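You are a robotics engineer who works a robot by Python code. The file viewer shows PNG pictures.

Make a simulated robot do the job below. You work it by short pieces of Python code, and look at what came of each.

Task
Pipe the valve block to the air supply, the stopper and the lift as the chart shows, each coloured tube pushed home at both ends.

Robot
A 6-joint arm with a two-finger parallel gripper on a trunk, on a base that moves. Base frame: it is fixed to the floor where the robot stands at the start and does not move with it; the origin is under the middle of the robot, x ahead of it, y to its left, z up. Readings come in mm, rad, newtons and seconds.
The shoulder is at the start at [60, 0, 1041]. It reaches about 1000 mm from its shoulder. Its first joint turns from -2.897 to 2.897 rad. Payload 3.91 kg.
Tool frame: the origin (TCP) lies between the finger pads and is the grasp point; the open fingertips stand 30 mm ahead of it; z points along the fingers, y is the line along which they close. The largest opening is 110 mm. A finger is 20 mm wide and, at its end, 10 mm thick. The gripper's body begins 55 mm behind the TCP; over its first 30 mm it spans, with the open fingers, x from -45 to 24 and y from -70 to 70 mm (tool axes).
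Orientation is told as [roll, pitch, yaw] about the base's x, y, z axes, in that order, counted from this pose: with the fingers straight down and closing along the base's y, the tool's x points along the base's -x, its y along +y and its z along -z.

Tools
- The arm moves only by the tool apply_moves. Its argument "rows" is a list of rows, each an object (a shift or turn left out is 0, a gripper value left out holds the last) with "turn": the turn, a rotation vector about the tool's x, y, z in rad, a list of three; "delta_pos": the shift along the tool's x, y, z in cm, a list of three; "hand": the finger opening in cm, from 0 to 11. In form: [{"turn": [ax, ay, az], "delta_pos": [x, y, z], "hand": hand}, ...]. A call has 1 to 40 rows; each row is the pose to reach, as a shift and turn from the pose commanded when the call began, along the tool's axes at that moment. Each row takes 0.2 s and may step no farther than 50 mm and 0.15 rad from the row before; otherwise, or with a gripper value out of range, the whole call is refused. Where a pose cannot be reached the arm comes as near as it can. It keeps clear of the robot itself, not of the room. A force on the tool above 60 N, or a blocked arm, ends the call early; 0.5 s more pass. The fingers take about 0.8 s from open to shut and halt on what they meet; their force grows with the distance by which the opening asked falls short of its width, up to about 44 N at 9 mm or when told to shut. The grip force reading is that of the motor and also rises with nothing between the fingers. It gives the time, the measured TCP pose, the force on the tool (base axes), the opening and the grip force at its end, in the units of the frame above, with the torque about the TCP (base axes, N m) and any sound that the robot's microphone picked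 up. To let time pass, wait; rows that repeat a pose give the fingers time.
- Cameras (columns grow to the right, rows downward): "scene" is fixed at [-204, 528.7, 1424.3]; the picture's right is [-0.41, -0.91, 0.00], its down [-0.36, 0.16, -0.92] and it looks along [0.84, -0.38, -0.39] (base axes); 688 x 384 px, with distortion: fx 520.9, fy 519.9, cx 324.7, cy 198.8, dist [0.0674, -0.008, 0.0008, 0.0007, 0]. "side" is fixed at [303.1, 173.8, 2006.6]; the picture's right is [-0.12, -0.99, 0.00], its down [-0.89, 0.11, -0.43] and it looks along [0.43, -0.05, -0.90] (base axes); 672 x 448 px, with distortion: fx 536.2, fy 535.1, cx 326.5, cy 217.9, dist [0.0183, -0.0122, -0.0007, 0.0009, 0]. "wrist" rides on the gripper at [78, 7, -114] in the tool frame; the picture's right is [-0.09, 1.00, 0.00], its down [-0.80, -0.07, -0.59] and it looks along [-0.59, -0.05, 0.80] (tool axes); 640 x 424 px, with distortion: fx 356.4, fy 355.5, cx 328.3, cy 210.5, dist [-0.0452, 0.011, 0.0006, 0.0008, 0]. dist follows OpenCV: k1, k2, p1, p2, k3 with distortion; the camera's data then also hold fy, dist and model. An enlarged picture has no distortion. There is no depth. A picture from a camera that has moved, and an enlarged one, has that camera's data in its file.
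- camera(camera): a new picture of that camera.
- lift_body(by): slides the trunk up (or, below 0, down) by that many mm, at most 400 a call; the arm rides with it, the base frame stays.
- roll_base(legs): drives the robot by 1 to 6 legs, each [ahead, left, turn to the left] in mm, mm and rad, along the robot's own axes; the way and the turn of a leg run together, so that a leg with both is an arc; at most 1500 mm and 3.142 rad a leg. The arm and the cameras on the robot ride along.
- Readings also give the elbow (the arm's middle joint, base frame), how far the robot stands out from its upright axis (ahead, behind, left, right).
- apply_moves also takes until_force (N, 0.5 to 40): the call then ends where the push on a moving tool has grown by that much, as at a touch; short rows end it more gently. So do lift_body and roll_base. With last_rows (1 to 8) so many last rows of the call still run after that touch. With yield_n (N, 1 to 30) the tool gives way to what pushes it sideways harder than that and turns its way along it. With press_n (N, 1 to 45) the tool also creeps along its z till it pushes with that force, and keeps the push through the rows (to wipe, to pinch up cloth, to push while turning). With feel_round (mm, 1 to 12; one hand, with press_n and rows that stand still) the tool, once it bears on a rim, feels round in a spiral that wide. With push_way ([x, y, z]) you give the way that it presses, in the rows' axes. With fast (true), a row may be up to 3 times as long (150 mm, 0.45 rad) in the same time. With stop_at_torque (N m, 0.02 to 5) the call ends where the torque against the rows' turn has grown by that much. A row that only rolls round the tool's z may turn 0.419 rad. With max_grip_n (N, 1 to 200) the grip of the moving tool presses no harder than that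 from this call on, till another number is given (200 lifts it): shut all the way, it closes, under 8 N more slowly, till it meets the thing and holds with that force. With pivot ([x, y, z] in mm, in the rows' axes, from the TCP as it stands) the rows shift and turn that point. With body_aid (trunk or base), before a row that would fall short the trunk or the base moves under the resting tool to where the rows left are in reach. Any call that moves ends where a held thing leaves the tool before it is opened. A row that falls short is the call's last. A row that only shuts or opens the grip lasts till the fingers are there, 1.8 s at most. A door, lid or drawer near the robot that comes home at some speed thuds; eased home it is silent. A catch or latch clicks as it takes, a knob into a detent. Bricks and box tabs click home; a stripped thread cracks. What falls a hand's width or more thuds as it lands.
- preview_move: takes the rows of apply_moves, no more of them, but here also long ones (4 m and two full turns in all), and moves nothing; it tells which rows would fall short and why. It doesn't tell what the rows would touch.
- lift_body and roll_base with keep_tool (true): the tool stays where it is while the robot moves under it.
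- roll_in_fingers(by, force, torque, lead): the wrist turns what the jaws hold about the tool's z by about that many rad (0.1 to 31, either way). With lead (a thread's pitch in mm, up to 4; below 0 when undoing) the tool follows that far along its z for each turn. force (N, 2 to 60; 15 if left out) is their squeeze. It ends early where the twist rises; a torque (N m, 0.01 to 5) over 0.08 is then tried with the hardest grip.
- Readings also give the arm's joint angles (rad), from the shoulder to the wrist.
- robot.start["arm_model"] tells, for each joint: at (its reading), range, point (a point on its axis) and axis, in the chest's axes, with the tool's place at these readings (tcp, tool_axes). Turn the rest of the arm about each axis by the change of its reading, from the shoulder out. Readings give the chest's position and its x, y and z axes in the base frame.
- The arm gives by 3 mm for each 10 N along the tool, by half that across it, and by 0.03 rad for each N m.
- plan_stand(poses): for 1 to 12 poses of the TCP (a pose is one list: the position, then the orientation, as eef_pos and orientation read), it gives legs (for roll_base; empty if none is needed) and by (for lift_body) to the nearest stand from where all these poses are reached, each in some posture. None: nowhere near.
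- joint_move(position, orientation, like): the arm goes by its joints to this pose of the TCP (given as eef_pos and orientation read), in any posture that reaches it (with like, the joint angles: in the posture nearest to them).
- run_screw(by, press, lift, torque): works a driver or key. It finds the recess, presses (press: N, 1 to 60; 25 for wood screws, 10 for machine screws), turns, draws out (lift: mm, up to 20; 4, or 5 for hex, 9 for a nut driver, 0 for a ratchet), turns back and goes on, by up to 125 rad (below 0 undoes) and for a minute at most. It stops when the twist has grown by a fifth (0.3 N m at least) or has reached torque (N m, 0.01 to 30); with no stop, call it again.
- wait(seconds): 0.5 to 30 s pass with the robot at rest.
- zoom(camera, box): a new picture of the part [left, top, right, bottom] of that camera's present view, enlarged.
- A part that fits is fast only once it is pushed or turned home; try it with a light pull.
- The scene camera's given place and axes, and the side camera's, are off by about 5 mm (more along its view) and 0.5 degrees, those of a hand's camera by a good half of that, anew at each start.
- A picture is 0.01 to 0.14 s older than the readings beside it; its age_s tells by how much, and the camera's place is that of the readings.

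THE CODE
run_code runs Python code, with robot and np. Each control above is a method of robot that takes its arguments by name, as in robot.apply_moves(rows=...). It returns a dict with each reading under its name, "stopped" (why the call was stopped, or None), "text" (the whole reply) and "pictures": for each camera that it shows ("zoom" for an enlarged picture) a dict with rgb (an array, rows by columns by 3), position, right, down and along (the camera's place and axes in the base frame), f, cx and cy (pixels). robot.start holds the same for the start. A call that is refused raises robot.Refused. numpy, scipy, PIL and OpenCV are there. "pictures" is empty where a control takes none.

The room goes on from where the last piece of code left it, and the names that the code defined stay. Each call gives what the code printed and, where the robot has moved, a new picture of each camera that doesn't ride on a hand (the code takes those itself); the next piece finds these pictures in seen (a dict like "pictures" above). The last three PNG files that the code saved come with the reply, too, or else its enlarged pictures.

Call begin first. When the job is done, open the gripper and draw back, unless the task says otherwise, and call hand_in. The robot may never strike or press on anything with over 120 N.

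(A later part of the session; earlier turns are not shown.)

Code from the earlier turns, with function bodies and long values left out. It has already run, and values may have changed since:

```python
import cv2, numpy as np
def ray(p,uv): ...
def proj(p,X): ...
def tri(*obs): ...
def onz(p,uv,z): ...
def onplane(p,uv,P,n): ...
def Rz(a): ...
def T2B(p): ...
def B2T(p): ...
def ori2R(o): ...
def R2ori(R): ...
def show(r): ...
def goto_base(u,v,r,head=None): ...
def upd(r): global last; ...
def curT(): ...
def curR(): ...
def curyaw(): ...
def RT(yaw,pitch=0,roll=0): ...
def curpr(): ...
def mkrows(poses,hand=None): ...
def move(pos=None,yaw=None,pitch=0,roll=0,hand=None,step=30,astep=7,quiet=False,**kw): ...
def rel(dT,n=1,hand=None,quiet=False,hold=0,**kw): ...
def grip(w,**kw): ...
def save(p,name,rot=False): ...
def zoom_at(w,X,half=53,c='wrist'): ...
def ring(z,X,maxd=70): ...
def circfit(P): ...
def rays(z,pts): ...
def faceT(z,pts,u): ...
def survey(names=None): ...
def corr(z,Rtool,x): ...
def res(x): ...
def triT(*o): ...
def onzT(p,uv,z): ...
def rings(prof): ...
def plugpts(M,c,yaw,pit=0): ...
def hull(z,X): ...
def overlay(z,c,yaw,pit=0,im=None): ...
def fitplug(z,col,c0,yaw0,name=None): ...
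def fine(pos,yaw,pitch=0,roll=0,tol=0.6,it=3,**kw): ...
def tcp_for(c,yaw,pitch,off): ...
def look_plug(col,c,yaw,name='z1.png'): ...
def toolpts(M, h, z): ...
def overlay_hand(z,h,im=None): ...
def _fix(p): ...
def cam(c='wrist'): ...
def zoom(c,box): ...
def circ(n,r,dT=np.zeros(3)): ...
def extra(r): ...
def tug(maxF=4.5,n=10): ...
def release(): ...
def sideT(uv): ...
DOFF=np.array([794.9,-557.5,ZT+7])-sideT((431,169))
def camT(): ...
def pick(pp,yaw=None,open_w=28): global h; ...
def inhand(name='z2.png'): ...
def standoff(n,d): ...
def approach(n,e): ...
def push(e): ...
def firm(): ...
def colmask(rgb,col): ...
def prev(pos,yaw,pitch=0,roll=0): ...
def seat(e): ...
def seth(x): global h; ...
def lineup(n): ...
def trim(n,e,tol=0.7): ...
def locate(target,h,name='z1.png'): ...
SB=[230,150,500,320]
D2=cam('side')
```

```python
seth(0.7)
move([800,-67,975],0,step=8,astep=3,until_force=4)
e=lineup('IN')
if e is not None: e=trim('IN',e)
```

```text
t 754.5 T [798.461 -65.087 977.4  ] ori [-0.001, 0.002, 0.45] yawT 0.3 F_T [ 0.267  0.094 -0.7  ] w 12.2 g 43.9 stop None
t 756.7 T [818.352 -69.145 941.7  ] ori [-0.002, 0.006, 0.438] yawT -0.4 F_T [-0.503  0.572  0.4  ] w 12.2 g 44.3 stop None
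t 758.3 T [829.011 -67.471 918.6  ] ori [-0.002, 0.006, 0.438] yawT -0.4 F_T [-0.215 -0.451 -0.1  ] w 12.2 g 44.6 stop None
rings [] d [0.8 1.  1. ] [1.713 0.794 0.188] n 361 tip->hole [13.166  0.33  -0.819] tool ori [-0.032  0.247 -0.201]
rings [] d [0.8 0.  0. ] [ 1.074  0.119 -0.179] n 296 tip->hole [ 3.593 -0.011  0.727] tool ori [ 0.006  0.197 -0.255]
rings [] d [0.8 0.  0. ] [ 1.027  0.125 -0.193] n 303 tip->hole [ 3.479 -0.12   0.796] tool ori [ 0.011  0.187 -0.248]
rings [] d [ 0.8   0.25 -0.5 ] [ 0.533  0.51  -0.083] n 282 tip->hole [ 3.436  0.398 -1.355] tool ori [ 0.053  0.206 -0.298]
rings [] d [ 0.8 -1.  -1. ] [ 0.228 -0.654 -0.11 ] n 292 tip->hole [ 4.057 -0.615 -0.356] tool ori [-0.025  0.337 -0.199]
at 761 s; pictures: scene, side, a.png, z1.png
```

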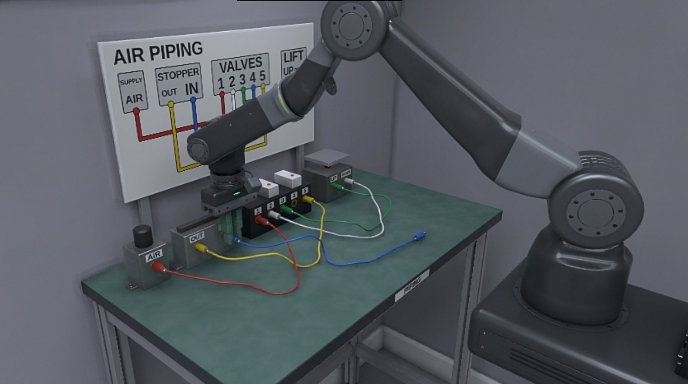

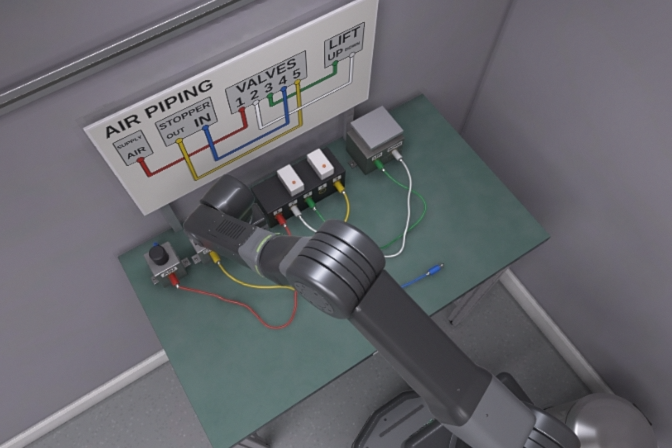

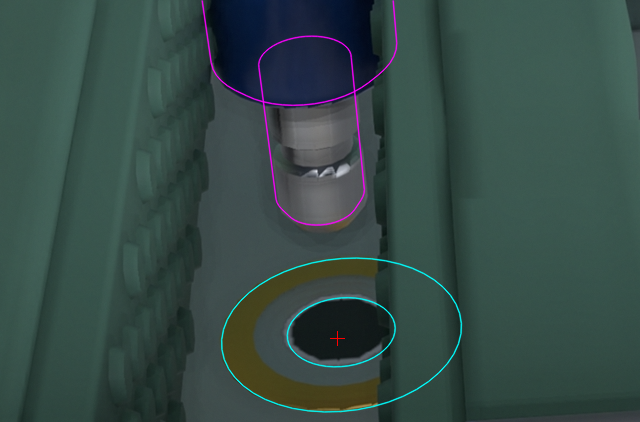

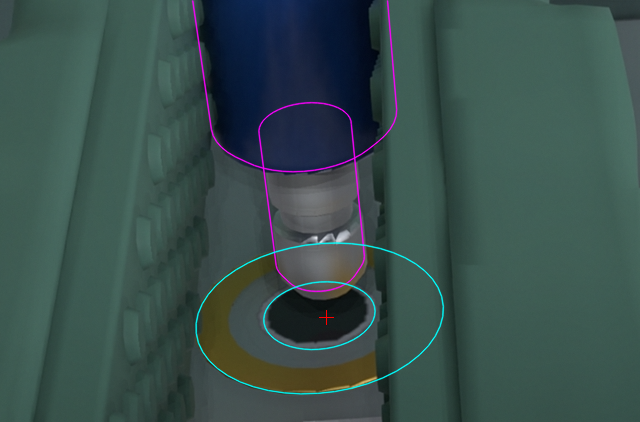

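```python
ok=seat(e*np.array([1,1,0.5]))
if ok:
    move([790,-70,1030],0)
    c=sideT((435,269))+DOFF;print(c)
    move([c[0],c[1],1010],-92)
    move([c[0],c[1],935],-92,hand=28)
    pp=look_plug('blue',c,-92)
```

```text
0 -1.0 [841.442 -68.037 917.957] [ 0.163  0.155 -0.37 ] [-0.031 -0.018  0.01 ] None []
1 1.0 [842.412 -67.836 918.923] [ 0.383 -0.172 -0.23 ] [-0.018 -0.014 -0.05 ] None []
2 3.0 [844.06  -67.884 917.87 ] [-1.429 -0.581  0.02 ] [0.004 0.031 0.01 ] None []
3 5.0 [845.683 -68.515 917.19 ] [-4.252  0.145  0.33 ] [-0.002  0.112  0.   ] None []
4 7.0 [848.371 -67.841 918.271] [-2.745  0.423  0.22 ] [0.012 0.072 0.01 ] None []
5 9.0 [849.567 -67.252 916.815] [-4.554 -0.188  0.92 ] [-0.006  0.103  0.02 ] None []
6 11.0 [850.254 -68.505 917.71 ] [-7.753  0.308  1.95 ] [0.006 0.152 0.01 ] None []
7 13.0 [850.48  -67.638 917.993] [-11.835   0.482   1.6  ] [0.005 0.219 0.01 ] None []
8 15.0 [855.266 -67.223 917.819] [-9.384 -0.022  1.41 ] [0.015 0.148 0.01 ] None ['heard: snap']
9 17.0 [854.579 -67.125 918.93 ] [-10.529  -0.008   1.81 ] [-0.062  0.196  0.02 ] None []
 firm [854.595 -67.204 918.906] [-12.567  -0.332   1.92 ] []
 firm [854.674 -67.139 918.969] [-15.632  -0.067   1.54 ] []
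 tug 0 [854.626 -67.195 918.926] [-12.839   0.097   1.4  ] []
 tug 1 [854.653 -67.166 918.904] [-9.62   0.157  1.58 ] []
 tug 2 [854.67  -67.178 918.916] [-9.216  0.075  1.47 ] []
 tug 3 [855.434 -67.851 918.379] [-5.079  0.107  1.08 ] []
 tug 4 [854.851 -68.493 918.116] [-3.004  0.646  0.72 ] []
 tug 5 [855.041 -68.221 917.897] [-1.214  0.103  0.16 ] []
 tug 6 [855.75  -67.449 917.691] [ 3.152  0.059 -0.63 ] []
 tug 7 [854.233 -68.312 919.032] [ 6.374  1.214 -0.74 ] []
t 781.1 T [855.71  -67.243 917.7  ] ori [-0.001, 0.002, 0.441] yawT -0.2 F_T [-0.017  0.894  0.4  ] w 12.2 g 44.2 stop None
t 782.1 T [856.204 -67.368 917.8  ] ori [-0.001, 0.002, 0.441] yawT -0.2 F_T [-0.878 -0.911 -0.1  ] w 25.3 g 0.1 stop None
t 783.8 T [847.391 -67.264 968.2  ] ori [-0.001, 0.002, 0.441] yawT -0.2 F_T [-0.078 -0.628  0.3  ] w 25.3 g 0.0 stop None
t 784.9 T [ 788.968  -71.749 1030.8  ] ori [-0.001, 0.001, 0.441] yawT -0.2 F_T [-0.228  0.219 -0.1  ] w 25.3 g 0.1 stop None
[ 579.144 -404.693  857.3  ]
t 789.1 T [ 579.697 -402.251 1007.7  ] ori [0.001, 0.007, -1.156] yawT -91.7 F_T [ 0.24 -0.89 -0.5 ] w 25.3 g 0.1 stop None
t 790.2 T [ 580.207 -405.597  934.9  ] ori [0.003, 0.002, -1.163] yawT -92.1 F_T [0.254 0.765 0.3  ] w 28.3 g 0.0 stop None
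blue u 576.3 v -403.7 yaw -91.2 shrink -0.06 med 0.11
at 790 s; pictures: scene, side, w.png, z1.png
```

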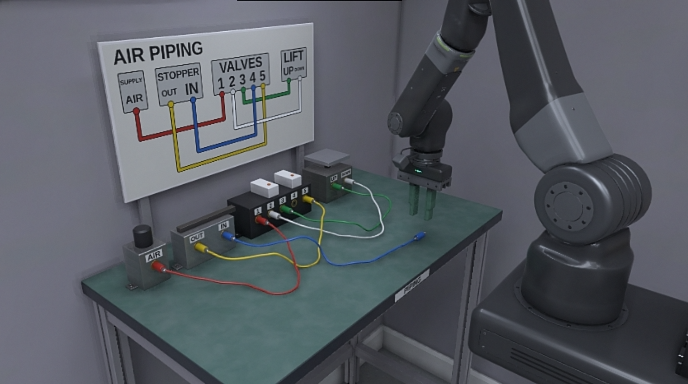

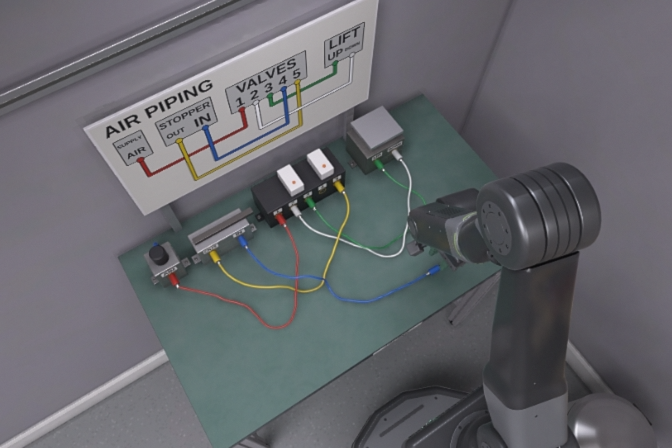

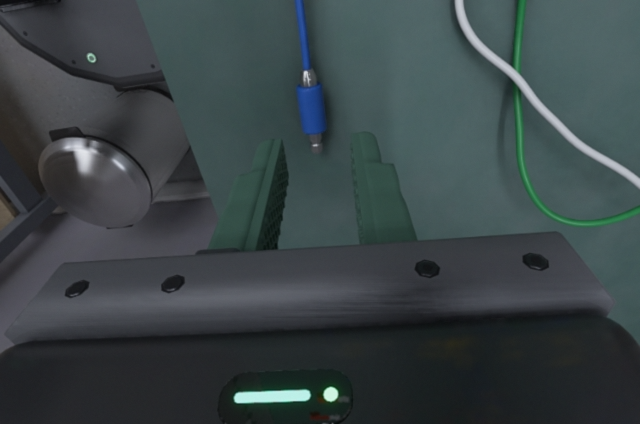

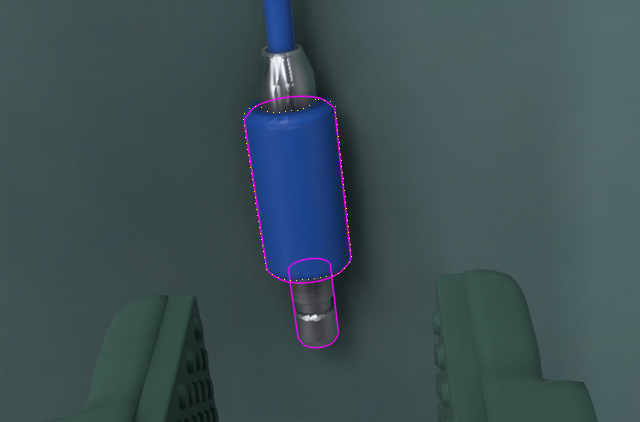

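```python
SB=[210,160,450,310]
if pick(pp):
    rel([0,0,50],n=4);inhand()
    move([690,-360,1010],-45,step=10,astep=4)
    move([800,-290,995],0,step=10,astep=4)
    save(zoom('scene',SB),'b.png');save(cam(),'w.png')
```

```text
t 795.9 T [ 576.456 -401.149  881.8  ] ori [-0.003, -0.003, -1.147] yawT -91.2 F_T [ 0.185 -0.31   0.3  ] w 28.3 g 0.7 stop stopped in row 9: the force on the tool changed by as much as was asked; the commanded pose now lies on the row's line, as far along as the tool got
t 797.6 T [ 575.541 -400.047  880.4  ] ori [-0.007, -0.003, -1.146] yawT -91.2 F_T [-0.068  1.251 -0.6  ] w 12.3 g 44.1 stop None
touch z 880.2547568106062 in hand [-2.423  1.46  23.661] pitch (np.float64(-0.17188733853924698), np.float64(-0.40107045659157625))
t 798.9 T [ 574.483 -400.872  932.3  ] ori [-0.005, -0.002, -1.147] yawT -91.2 F_T [ 0.537 -0.035 -0.6  ] w 12.3 g 43.8 stop None
t 802.7 T [ 690.708 -358.59  1008.2  ] ori [0.003, -0.005, -0.339] yawT -44.9 F_T [0.344 0.722 0.6  ] w 12.3 g 43.9 stop None
t 806.4 T [ 799.16 -290.33  995.2 ] ori [0.002, -0.002, 0.441] yawT -0.2 F_T [-0.06   0.804  0.1  ] w 12.3 g 44.0 stop None
at 806 s; pictures: scene, side, z2.png, b.png, w.png
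```

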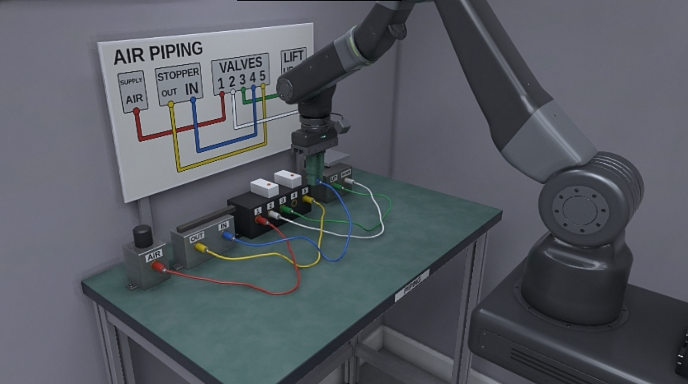

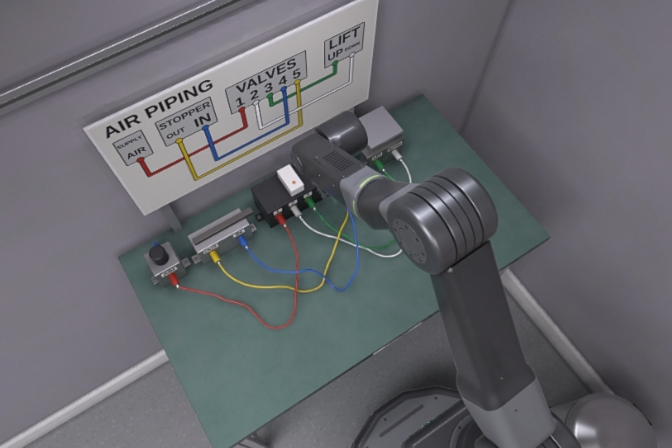

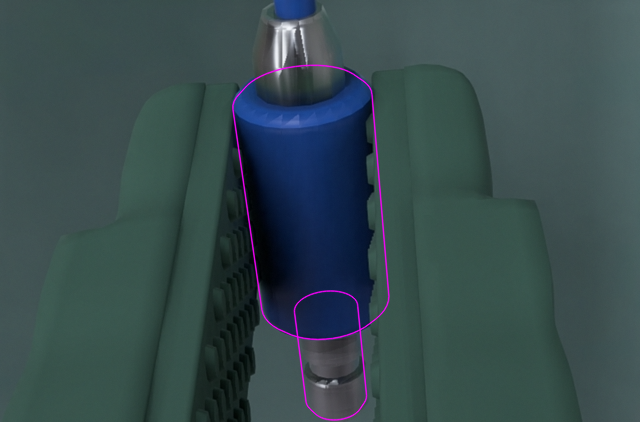

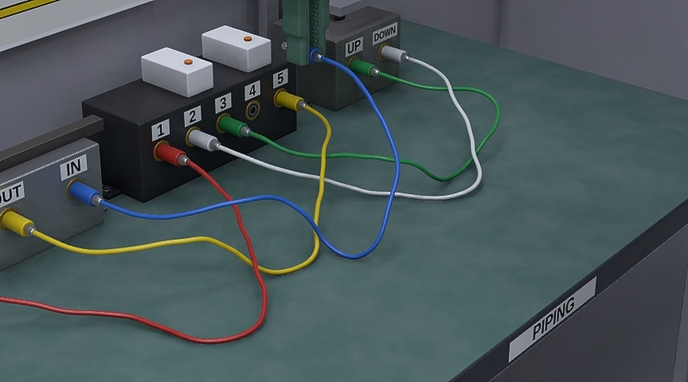

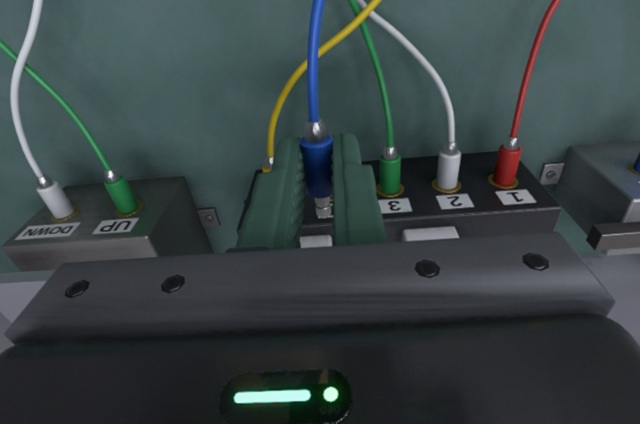

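```python
seth(-2.3)
e=lineup('4')
if e is not None: e=trim('4',e,0.9)
save(cam(),'w.png')
```

```text
t 809.2 T [ 815.275 -288.599  943.8  ] ori [-0.003, 0.005, 0.448] yawT 0.2 F_T [-0.086 -0.181 -0.2  ] w 12.3 g 43.9 stop None
t 810.8 T [ 825.77  -287.733  919.8  ] ori [-0.003, 0.005, 0.448] yawT 0.2 F_T [-0.654 -0.907 -0.3  ] w 12.3 g 43.7 stop None
rings [] d [0.8  1.   0.25] [0.918 0.934 0.251] n 234 tip->hole [13.925  0.339  0.473] tool ori [-0.211  0.375  0.081]
rings [] d [ 0.8  -0.25  0.5 ] [ 1.192 -0.426  0.034] n 295 tip->hole [ 3.691  0.106 -0.141] tool ori [-0.108  0.316  0.154]
at 812 s; pictures: scene, side, a.png, z1.png, w.png
```

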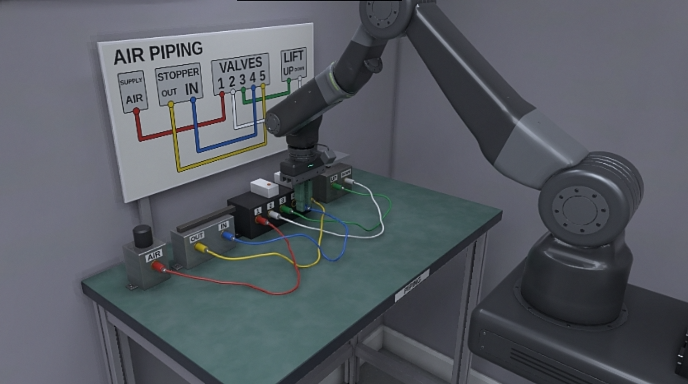

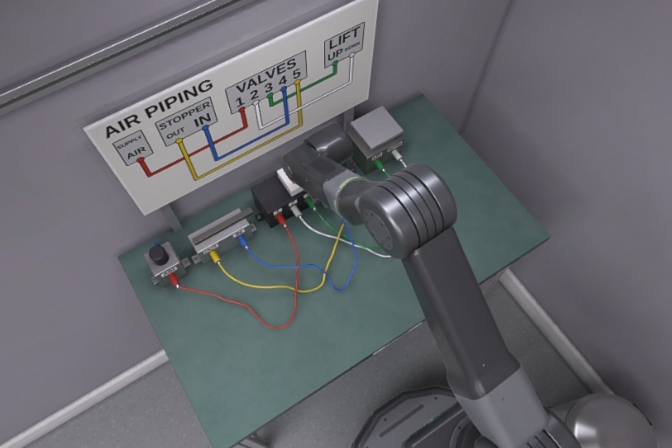

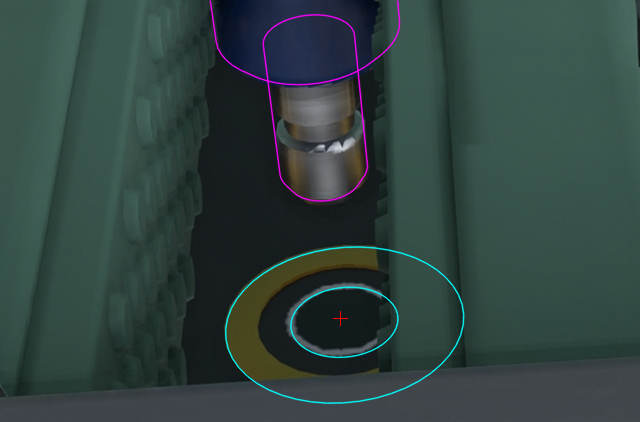

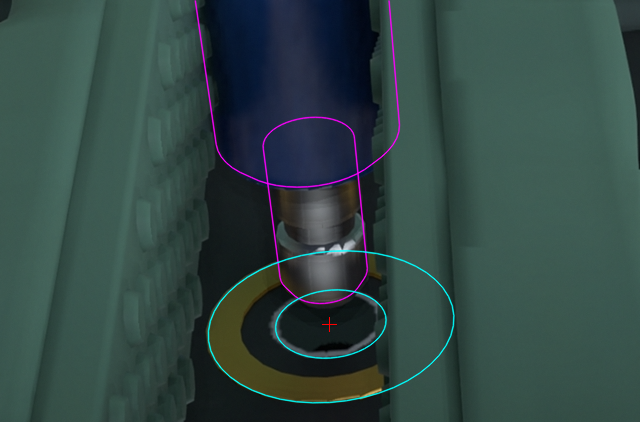

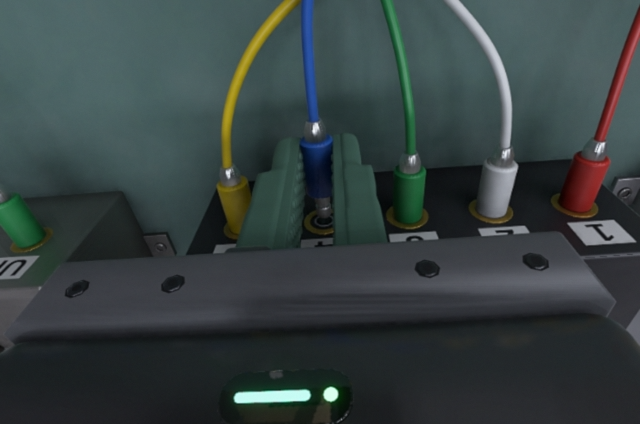

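```python
ok=seat(e*np.array([1,0.5,0.5]))
if ok:
    move([820,-287,1010],0,hand=110)
    move([845,-247,985],0)
    w=cam();save(zoom_at(w,T2B([855,-247,895]),190),'a.png')
    move([840,-466,1015],0)
    w=cam();save(zoom_at(w,T2B([855,-466,895]),90),'b.png')
    move([820,-300,1040],0);move([830,18,1015],0)
    w=cam();save(zoom_at(w,T2B([855,18,895]),170),'c.png')
```

```text
0 -1.0 [ 836.273 -286.968  920.184] [-0.152  0.006  0.05 ] [-0.009  0.004  0.   ] None []
1 1.0 [ 838.176 -288.049  920.086] [ 0.327 -0.289 -0.42 ] [0.004 0.009 0.   ] None []
2 3.0 [ 840.38  -287.782  917.658] [-1.055 -0.494 -2.06 ] [-0.024  0.067 -0.06 ] None []
3 5.0 [ 842.126 -288.053  918.569] [-2.879 -0.089 -1.29 ] [ 0.043  0.113 -0.05 ] None []
4 7.0 [ 843.812 -288.621  919.087] [-3.105 -0.214 -0.3  ] [ 0.003  0.076 -0.02 ] None []
5 9.0 [ 846.582 -287.635  917.974] [-3.439 -0.01  -0.79 ] [-0.02   0.098  0.04 ] None []
6 11.0 [ 846.387 -287.776  918.946] [-6.411 -1.13   0.18 ] [-0.016  0.129 -0.02 ] None []
7 13.0 [ 848.584 -287.609  919.917] [-9.757  0.078 -0.28 ] [-0.045  0.232 -0.06 ] None []
8 15.0 [ 849.452 -288.203  919.348] [-12.18   -0.727   0.74 ] [-0.05   0.267  0.04 ] None []
9 17.0 [ 850.373 -288.27   919.531] [-8.803 -0.709  0.58 ] [-0.021  0.165  0.   ] None ['heard: snap']
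10 19.0 [ 852.493 -286.51   919.435] [-12.42   -1.045   1.41 ] [-0.027  0.223 -0.06 ] None []
 firm [ 852.126 -287.582  919.609] [-16.702  -0.964   1.13 ] []
 tug 0 [ 852.072 -287.657  919.548] [-12.976  -0.957   0.79 ] []
 tug 1 [ 852.096 -287.654  919.563] [-12.91   -0.634   1.17 ] []
 tug 2 [ 851.594 -287.653  918.029] [-9.162 -1.369  0.87 ] []
 tug 3 [ 852.274 -288.123  918.374] [-5.413 -1.617 -0.07 ] []
 tug 4 [ 852.316 -288.128  918.403] [-4.707 -2.087 -0.67 ] []
 tug 5 [ 852.261 -287.915  918.045] [-1.806 -1.975 -0.94 ] []
 tug 6 [ 851.373 -288.976  918.126] [ 1.959 -2.374 -2.12 ] []
 tug 7 [ 852.373 -287.622  918.709] [ 4.706 -1.702 -2.53 ] []
t 831.6 T [ 854.026 -287.028  918.3  ] ori [-0.004, 0.008, 0.444] yawT -0.1 F_T [-2.438 -1.164 -0.4  ] w 12.3 g 44.0 stop None
t 832.6 T [ 854.959 -286.698  918.8  ] ori [-0.004, 0.01, 0.444] yawT -0.1 F_T [-0.378  1.066 -1.1  ] w 25.3 g 0.1 stop None
t 834.4 T [ 844.031 -285.917  969.2  ] ori [-0.004, 0.008, 0.444] yawT -0.1 F_T [-0.047  0.133 -0.6  ] w 25.3 g 0.1 stop None
t 835.6 T [ 819.153 -287.9   1010.5  ] ori [-0.001, -0.004, 0.448] yawT 0.2 F_T [ 0.98   0.197 -0.3  ] w 109.7 g 0.1 stop None
t 836.5 T [ 844.597 -246.634  985.7  ] ori [0.004, 0.003, 0.449] yawT 0.2 F_T [-0.051  0.357  0.5  ] w 109.7 g 0.1 stop None
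t 839.3 T [ 839.986 -465.356 1013.   ] ori [-0.002, -0.003, 0.451] yawT 0.3 F_T [-0.383 -1.036 -0.1  ] w 109.7 g 0.0 stop None
t 842.1 T [ 820.646 -300.799 1041.9  ] ori [0.002, -0.001, 0.439] yawT -0.3 F_T [0.258 0.542 0.1  ] w 109.7 g 0.1 stop None
t 845.7 T [ 831.37    17.379 1013.   ] ori [-0.005, 0.0, 0.441] yawT -0.2 F_T [-0.447 -0.008  0.   ] w 109.7 g 0.2 stop None
at 846 s; pictures: scene, side, a.png, b.png, c.png
```

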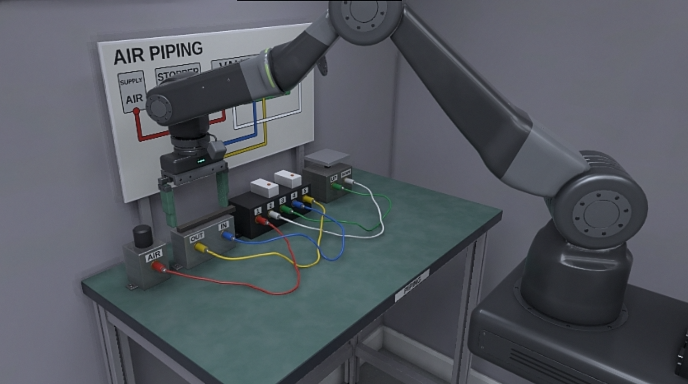

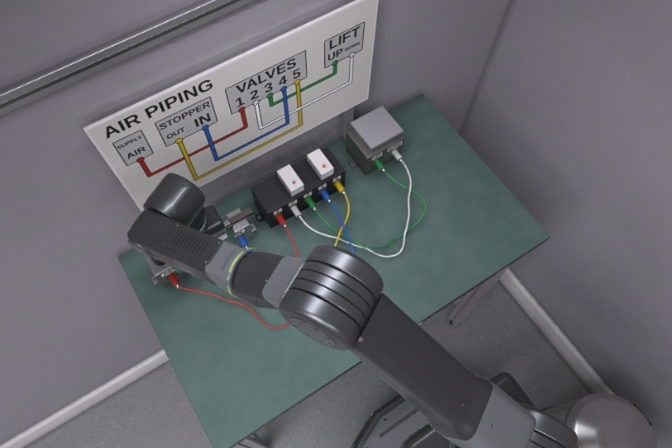

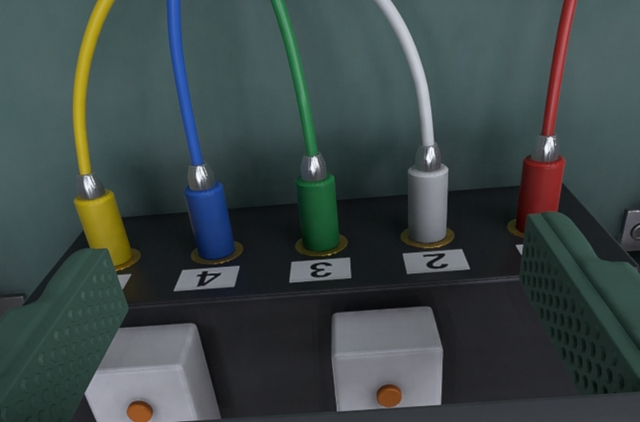

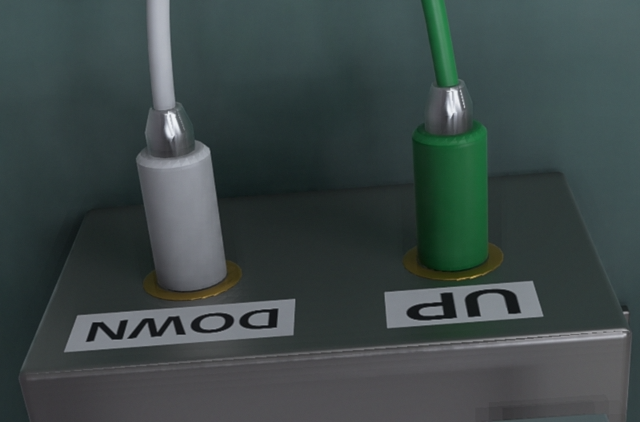

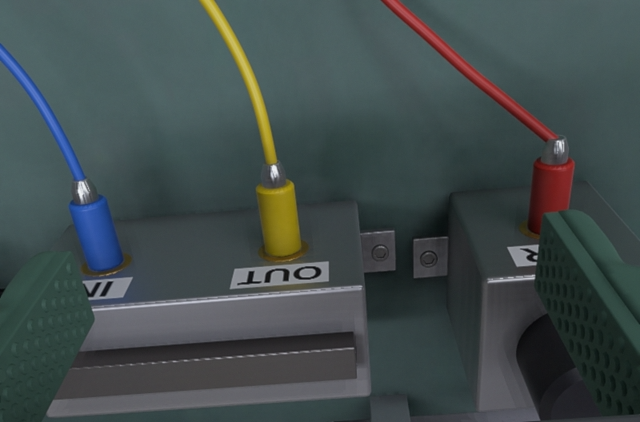

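```python
move([790,80,990],0)
w=cam();z=zoom_at(w,T2B([825,95,895]),80);save(z,'a.png')
save(zoom('scene',[130,245,215,297]),'b.png')
print(onzT(z,(320,212),895))
```

```text
t 846.8 T [789.235  82.348 990.1  ] ori [0.002, -0.001, 0.449] yawT 0.2 F_T [-0.146  0.623  0.7  ] w 109.7 g 0.0 stop None
[824.872  95.427 895.   ]
at 847 s; pictures: scene, side, a.png, b.png
```

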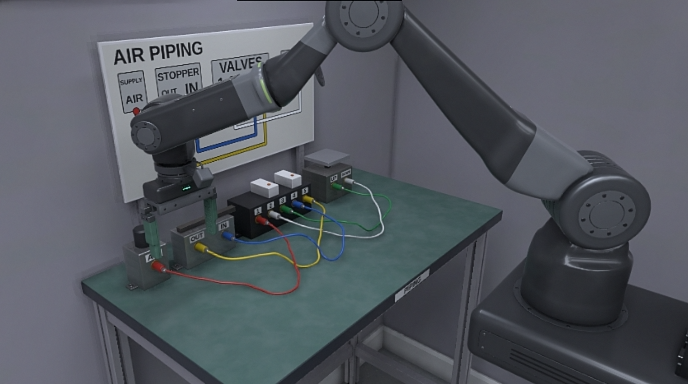

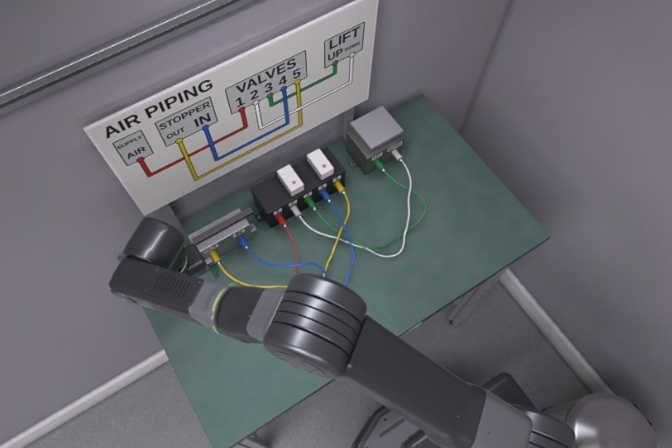

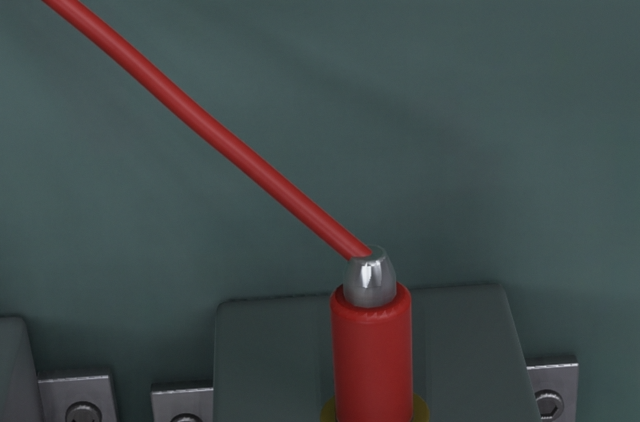

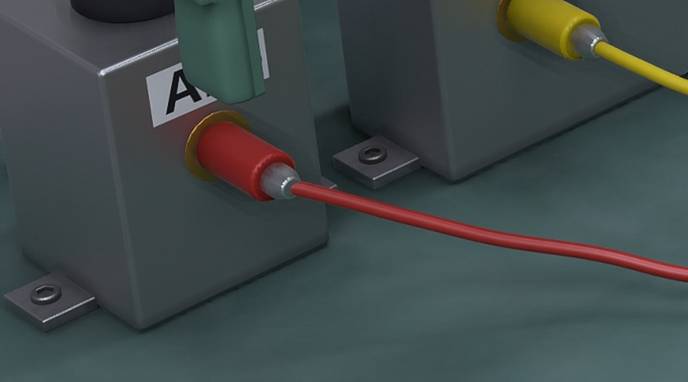

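```python
move([795,42,960],0,hand=0,step=10)
grip(0,max_grip_n=10)
r=move([795,42,900],0,step=6,until_force=3)
save(cam(),'w.png')
if not r['stopped']:
    r=rel([0,65,0],n=16,until_force=3)
    save(zoom('scene',[130,235,260,315]),'a.png')
    rel([0,-25,0],n=5,until_force=3)
rel([0,0,70],n=6)
move([790,80,990],0,hand=110)
w=cam();z=zoom_at(w,T2B([825,95,895]),80);save(z,'b.png')
```

```text
t 848.6 T [795.893  39.397 959.4  ] ori [-0.002, 0.006, 0.45] yawT 0.3 F_T [-0.611 -0.816  0.2  ] w 0.0 g 34.0 stop None
t 849.4 T [795.226  39.161 959.5  ] ori [-0.002, 0.006, 0.448] yawT 0.2 F_T [ 0.808 -0.164  0.6  ] w 0.0 g 34.3 stop None
t 852.5 T [794.962  43.719 900.   ] ori [0.002, -0.001, 0.443] yawT -0.1 F_T [ 0.542 -0.258  0.6  ] w 0.0 g 33.9 stop None
t 856.2 T [794.569 108.166 901.   ] ori [0.002, -0.001, 0.443] yawT -0.1 F_T [ 0.585 -0.168  0.5  ] w 0.0 g 34.0 stop None
t 857.7 T [796.487  81.99  900.2  ] ori [0.002, -0.001, 0.443] yawT -0.1 F_T [0.043 0.09  0.1  ] w 0.0 g 34.2 stop None
t 859.4 T [795.322  82.103 971.4  ] ori [0.002, -0.001, 0.443] yawT -0.1 F_T [0.267 0.094 0.6  ] w 0.0 g 33.5 stop None
t 860.5 T [790.997  81.396 987.4  ] ori [-0.002, 0.002, 0.441] yawT -0.2 F_T [0.301 0.632 0.4  ] w 109.7 g 0.0 stop None
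at 861 s; pictures: scene, side, w.png, a.png, b.png
```

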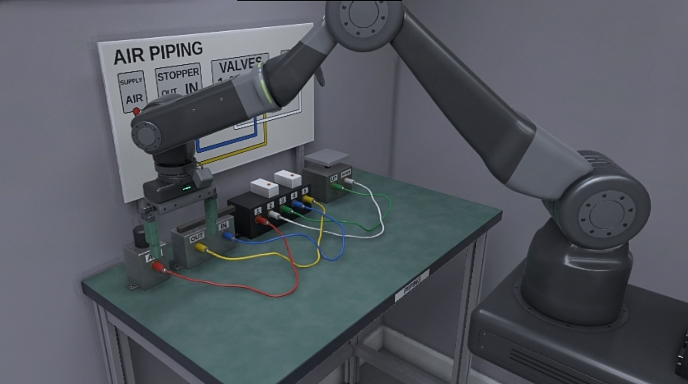

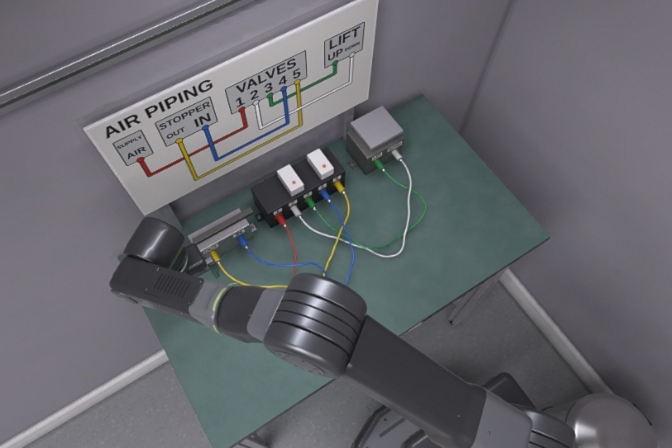

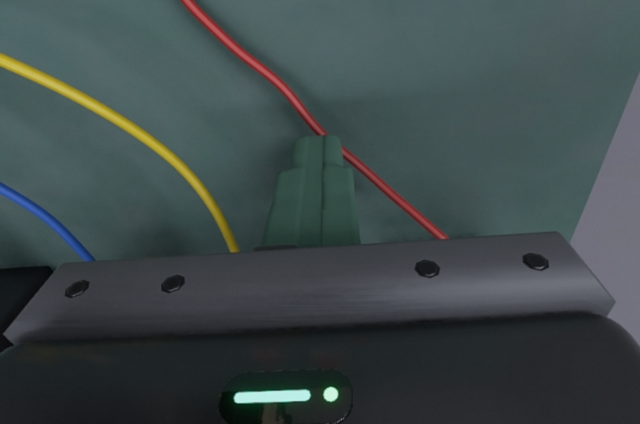

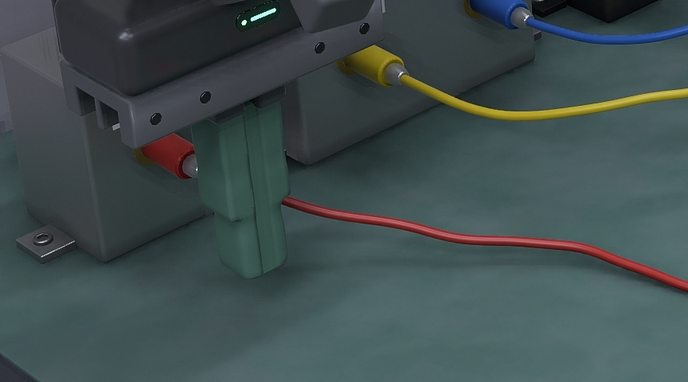

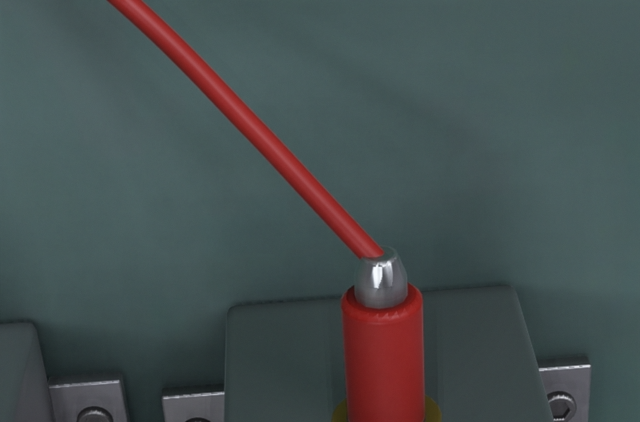

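```python
move([700,60,1120],0,step=30)
move([420,60,1230],0,step=30)
r=upd(robot.wait(seconds=3));show(r);print(extra(r))
save(zoom('side',[135,140,435,340]),'a.png')
save(zoom('scene',[120,215,260,295]),'b.png')
save(zoom('scene',[245,160,375,235]),'c.png')
```

```text
t 862.5 T [ 698.332   59.009 1120.   ] ori [-0.002, -0.002, 0.447] yawT 0.1 F_T [-0.73   0.792  0.4  ] w 109.7 g 0.0 stop None
t 865.9 T [ 419.313   58.921 1229.2  ] ori [0.001, -0.002, 0.444] yawT -0.1 F_T [ 0.314 -0.039 -0.1  ] w 109.7 g 0.0 stop None
t 868.9 T [ 418.3     60.512 1230.4  ] ori [0.001, -0.004, 0.444] yawT -0.1 F_T [ 0.287 -1.023  0.3  ] w 109.7 g 0.1 stop None
[]
at 869 s; pictures: scene, side, a.png, b.png, c.png
```

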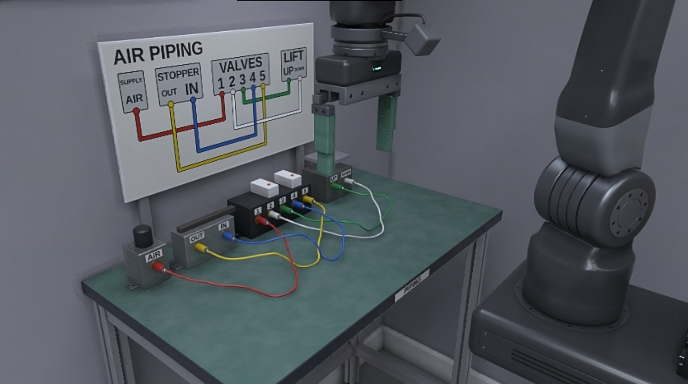

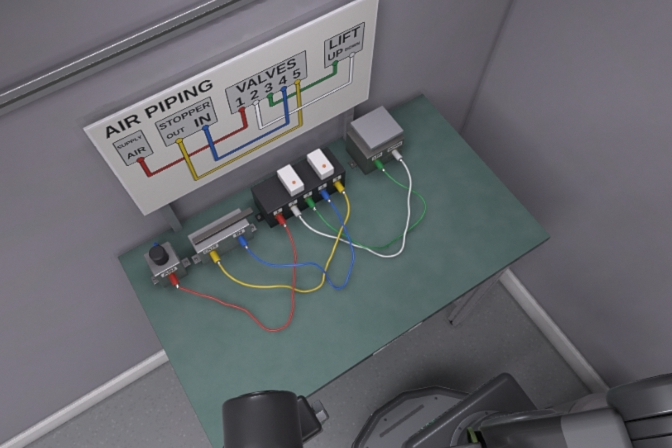

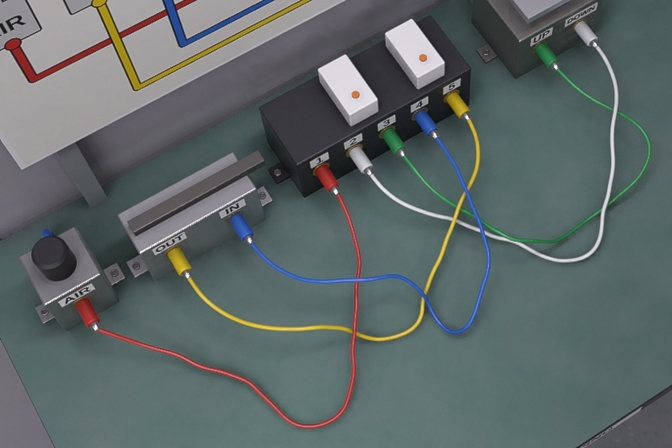

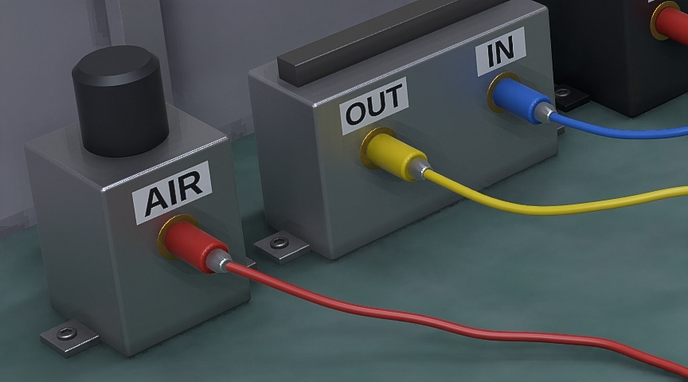

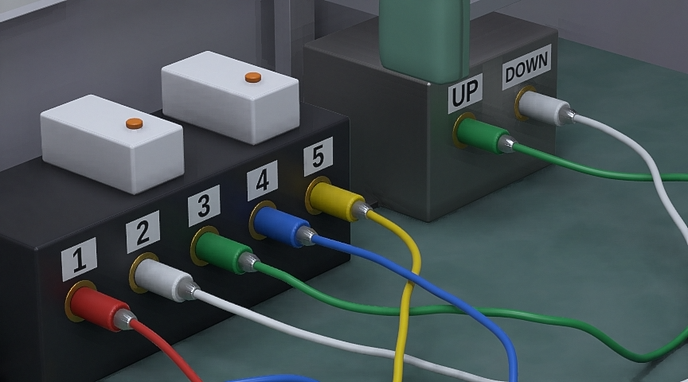

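Request:
hand_in()

```text
Handed in.
```

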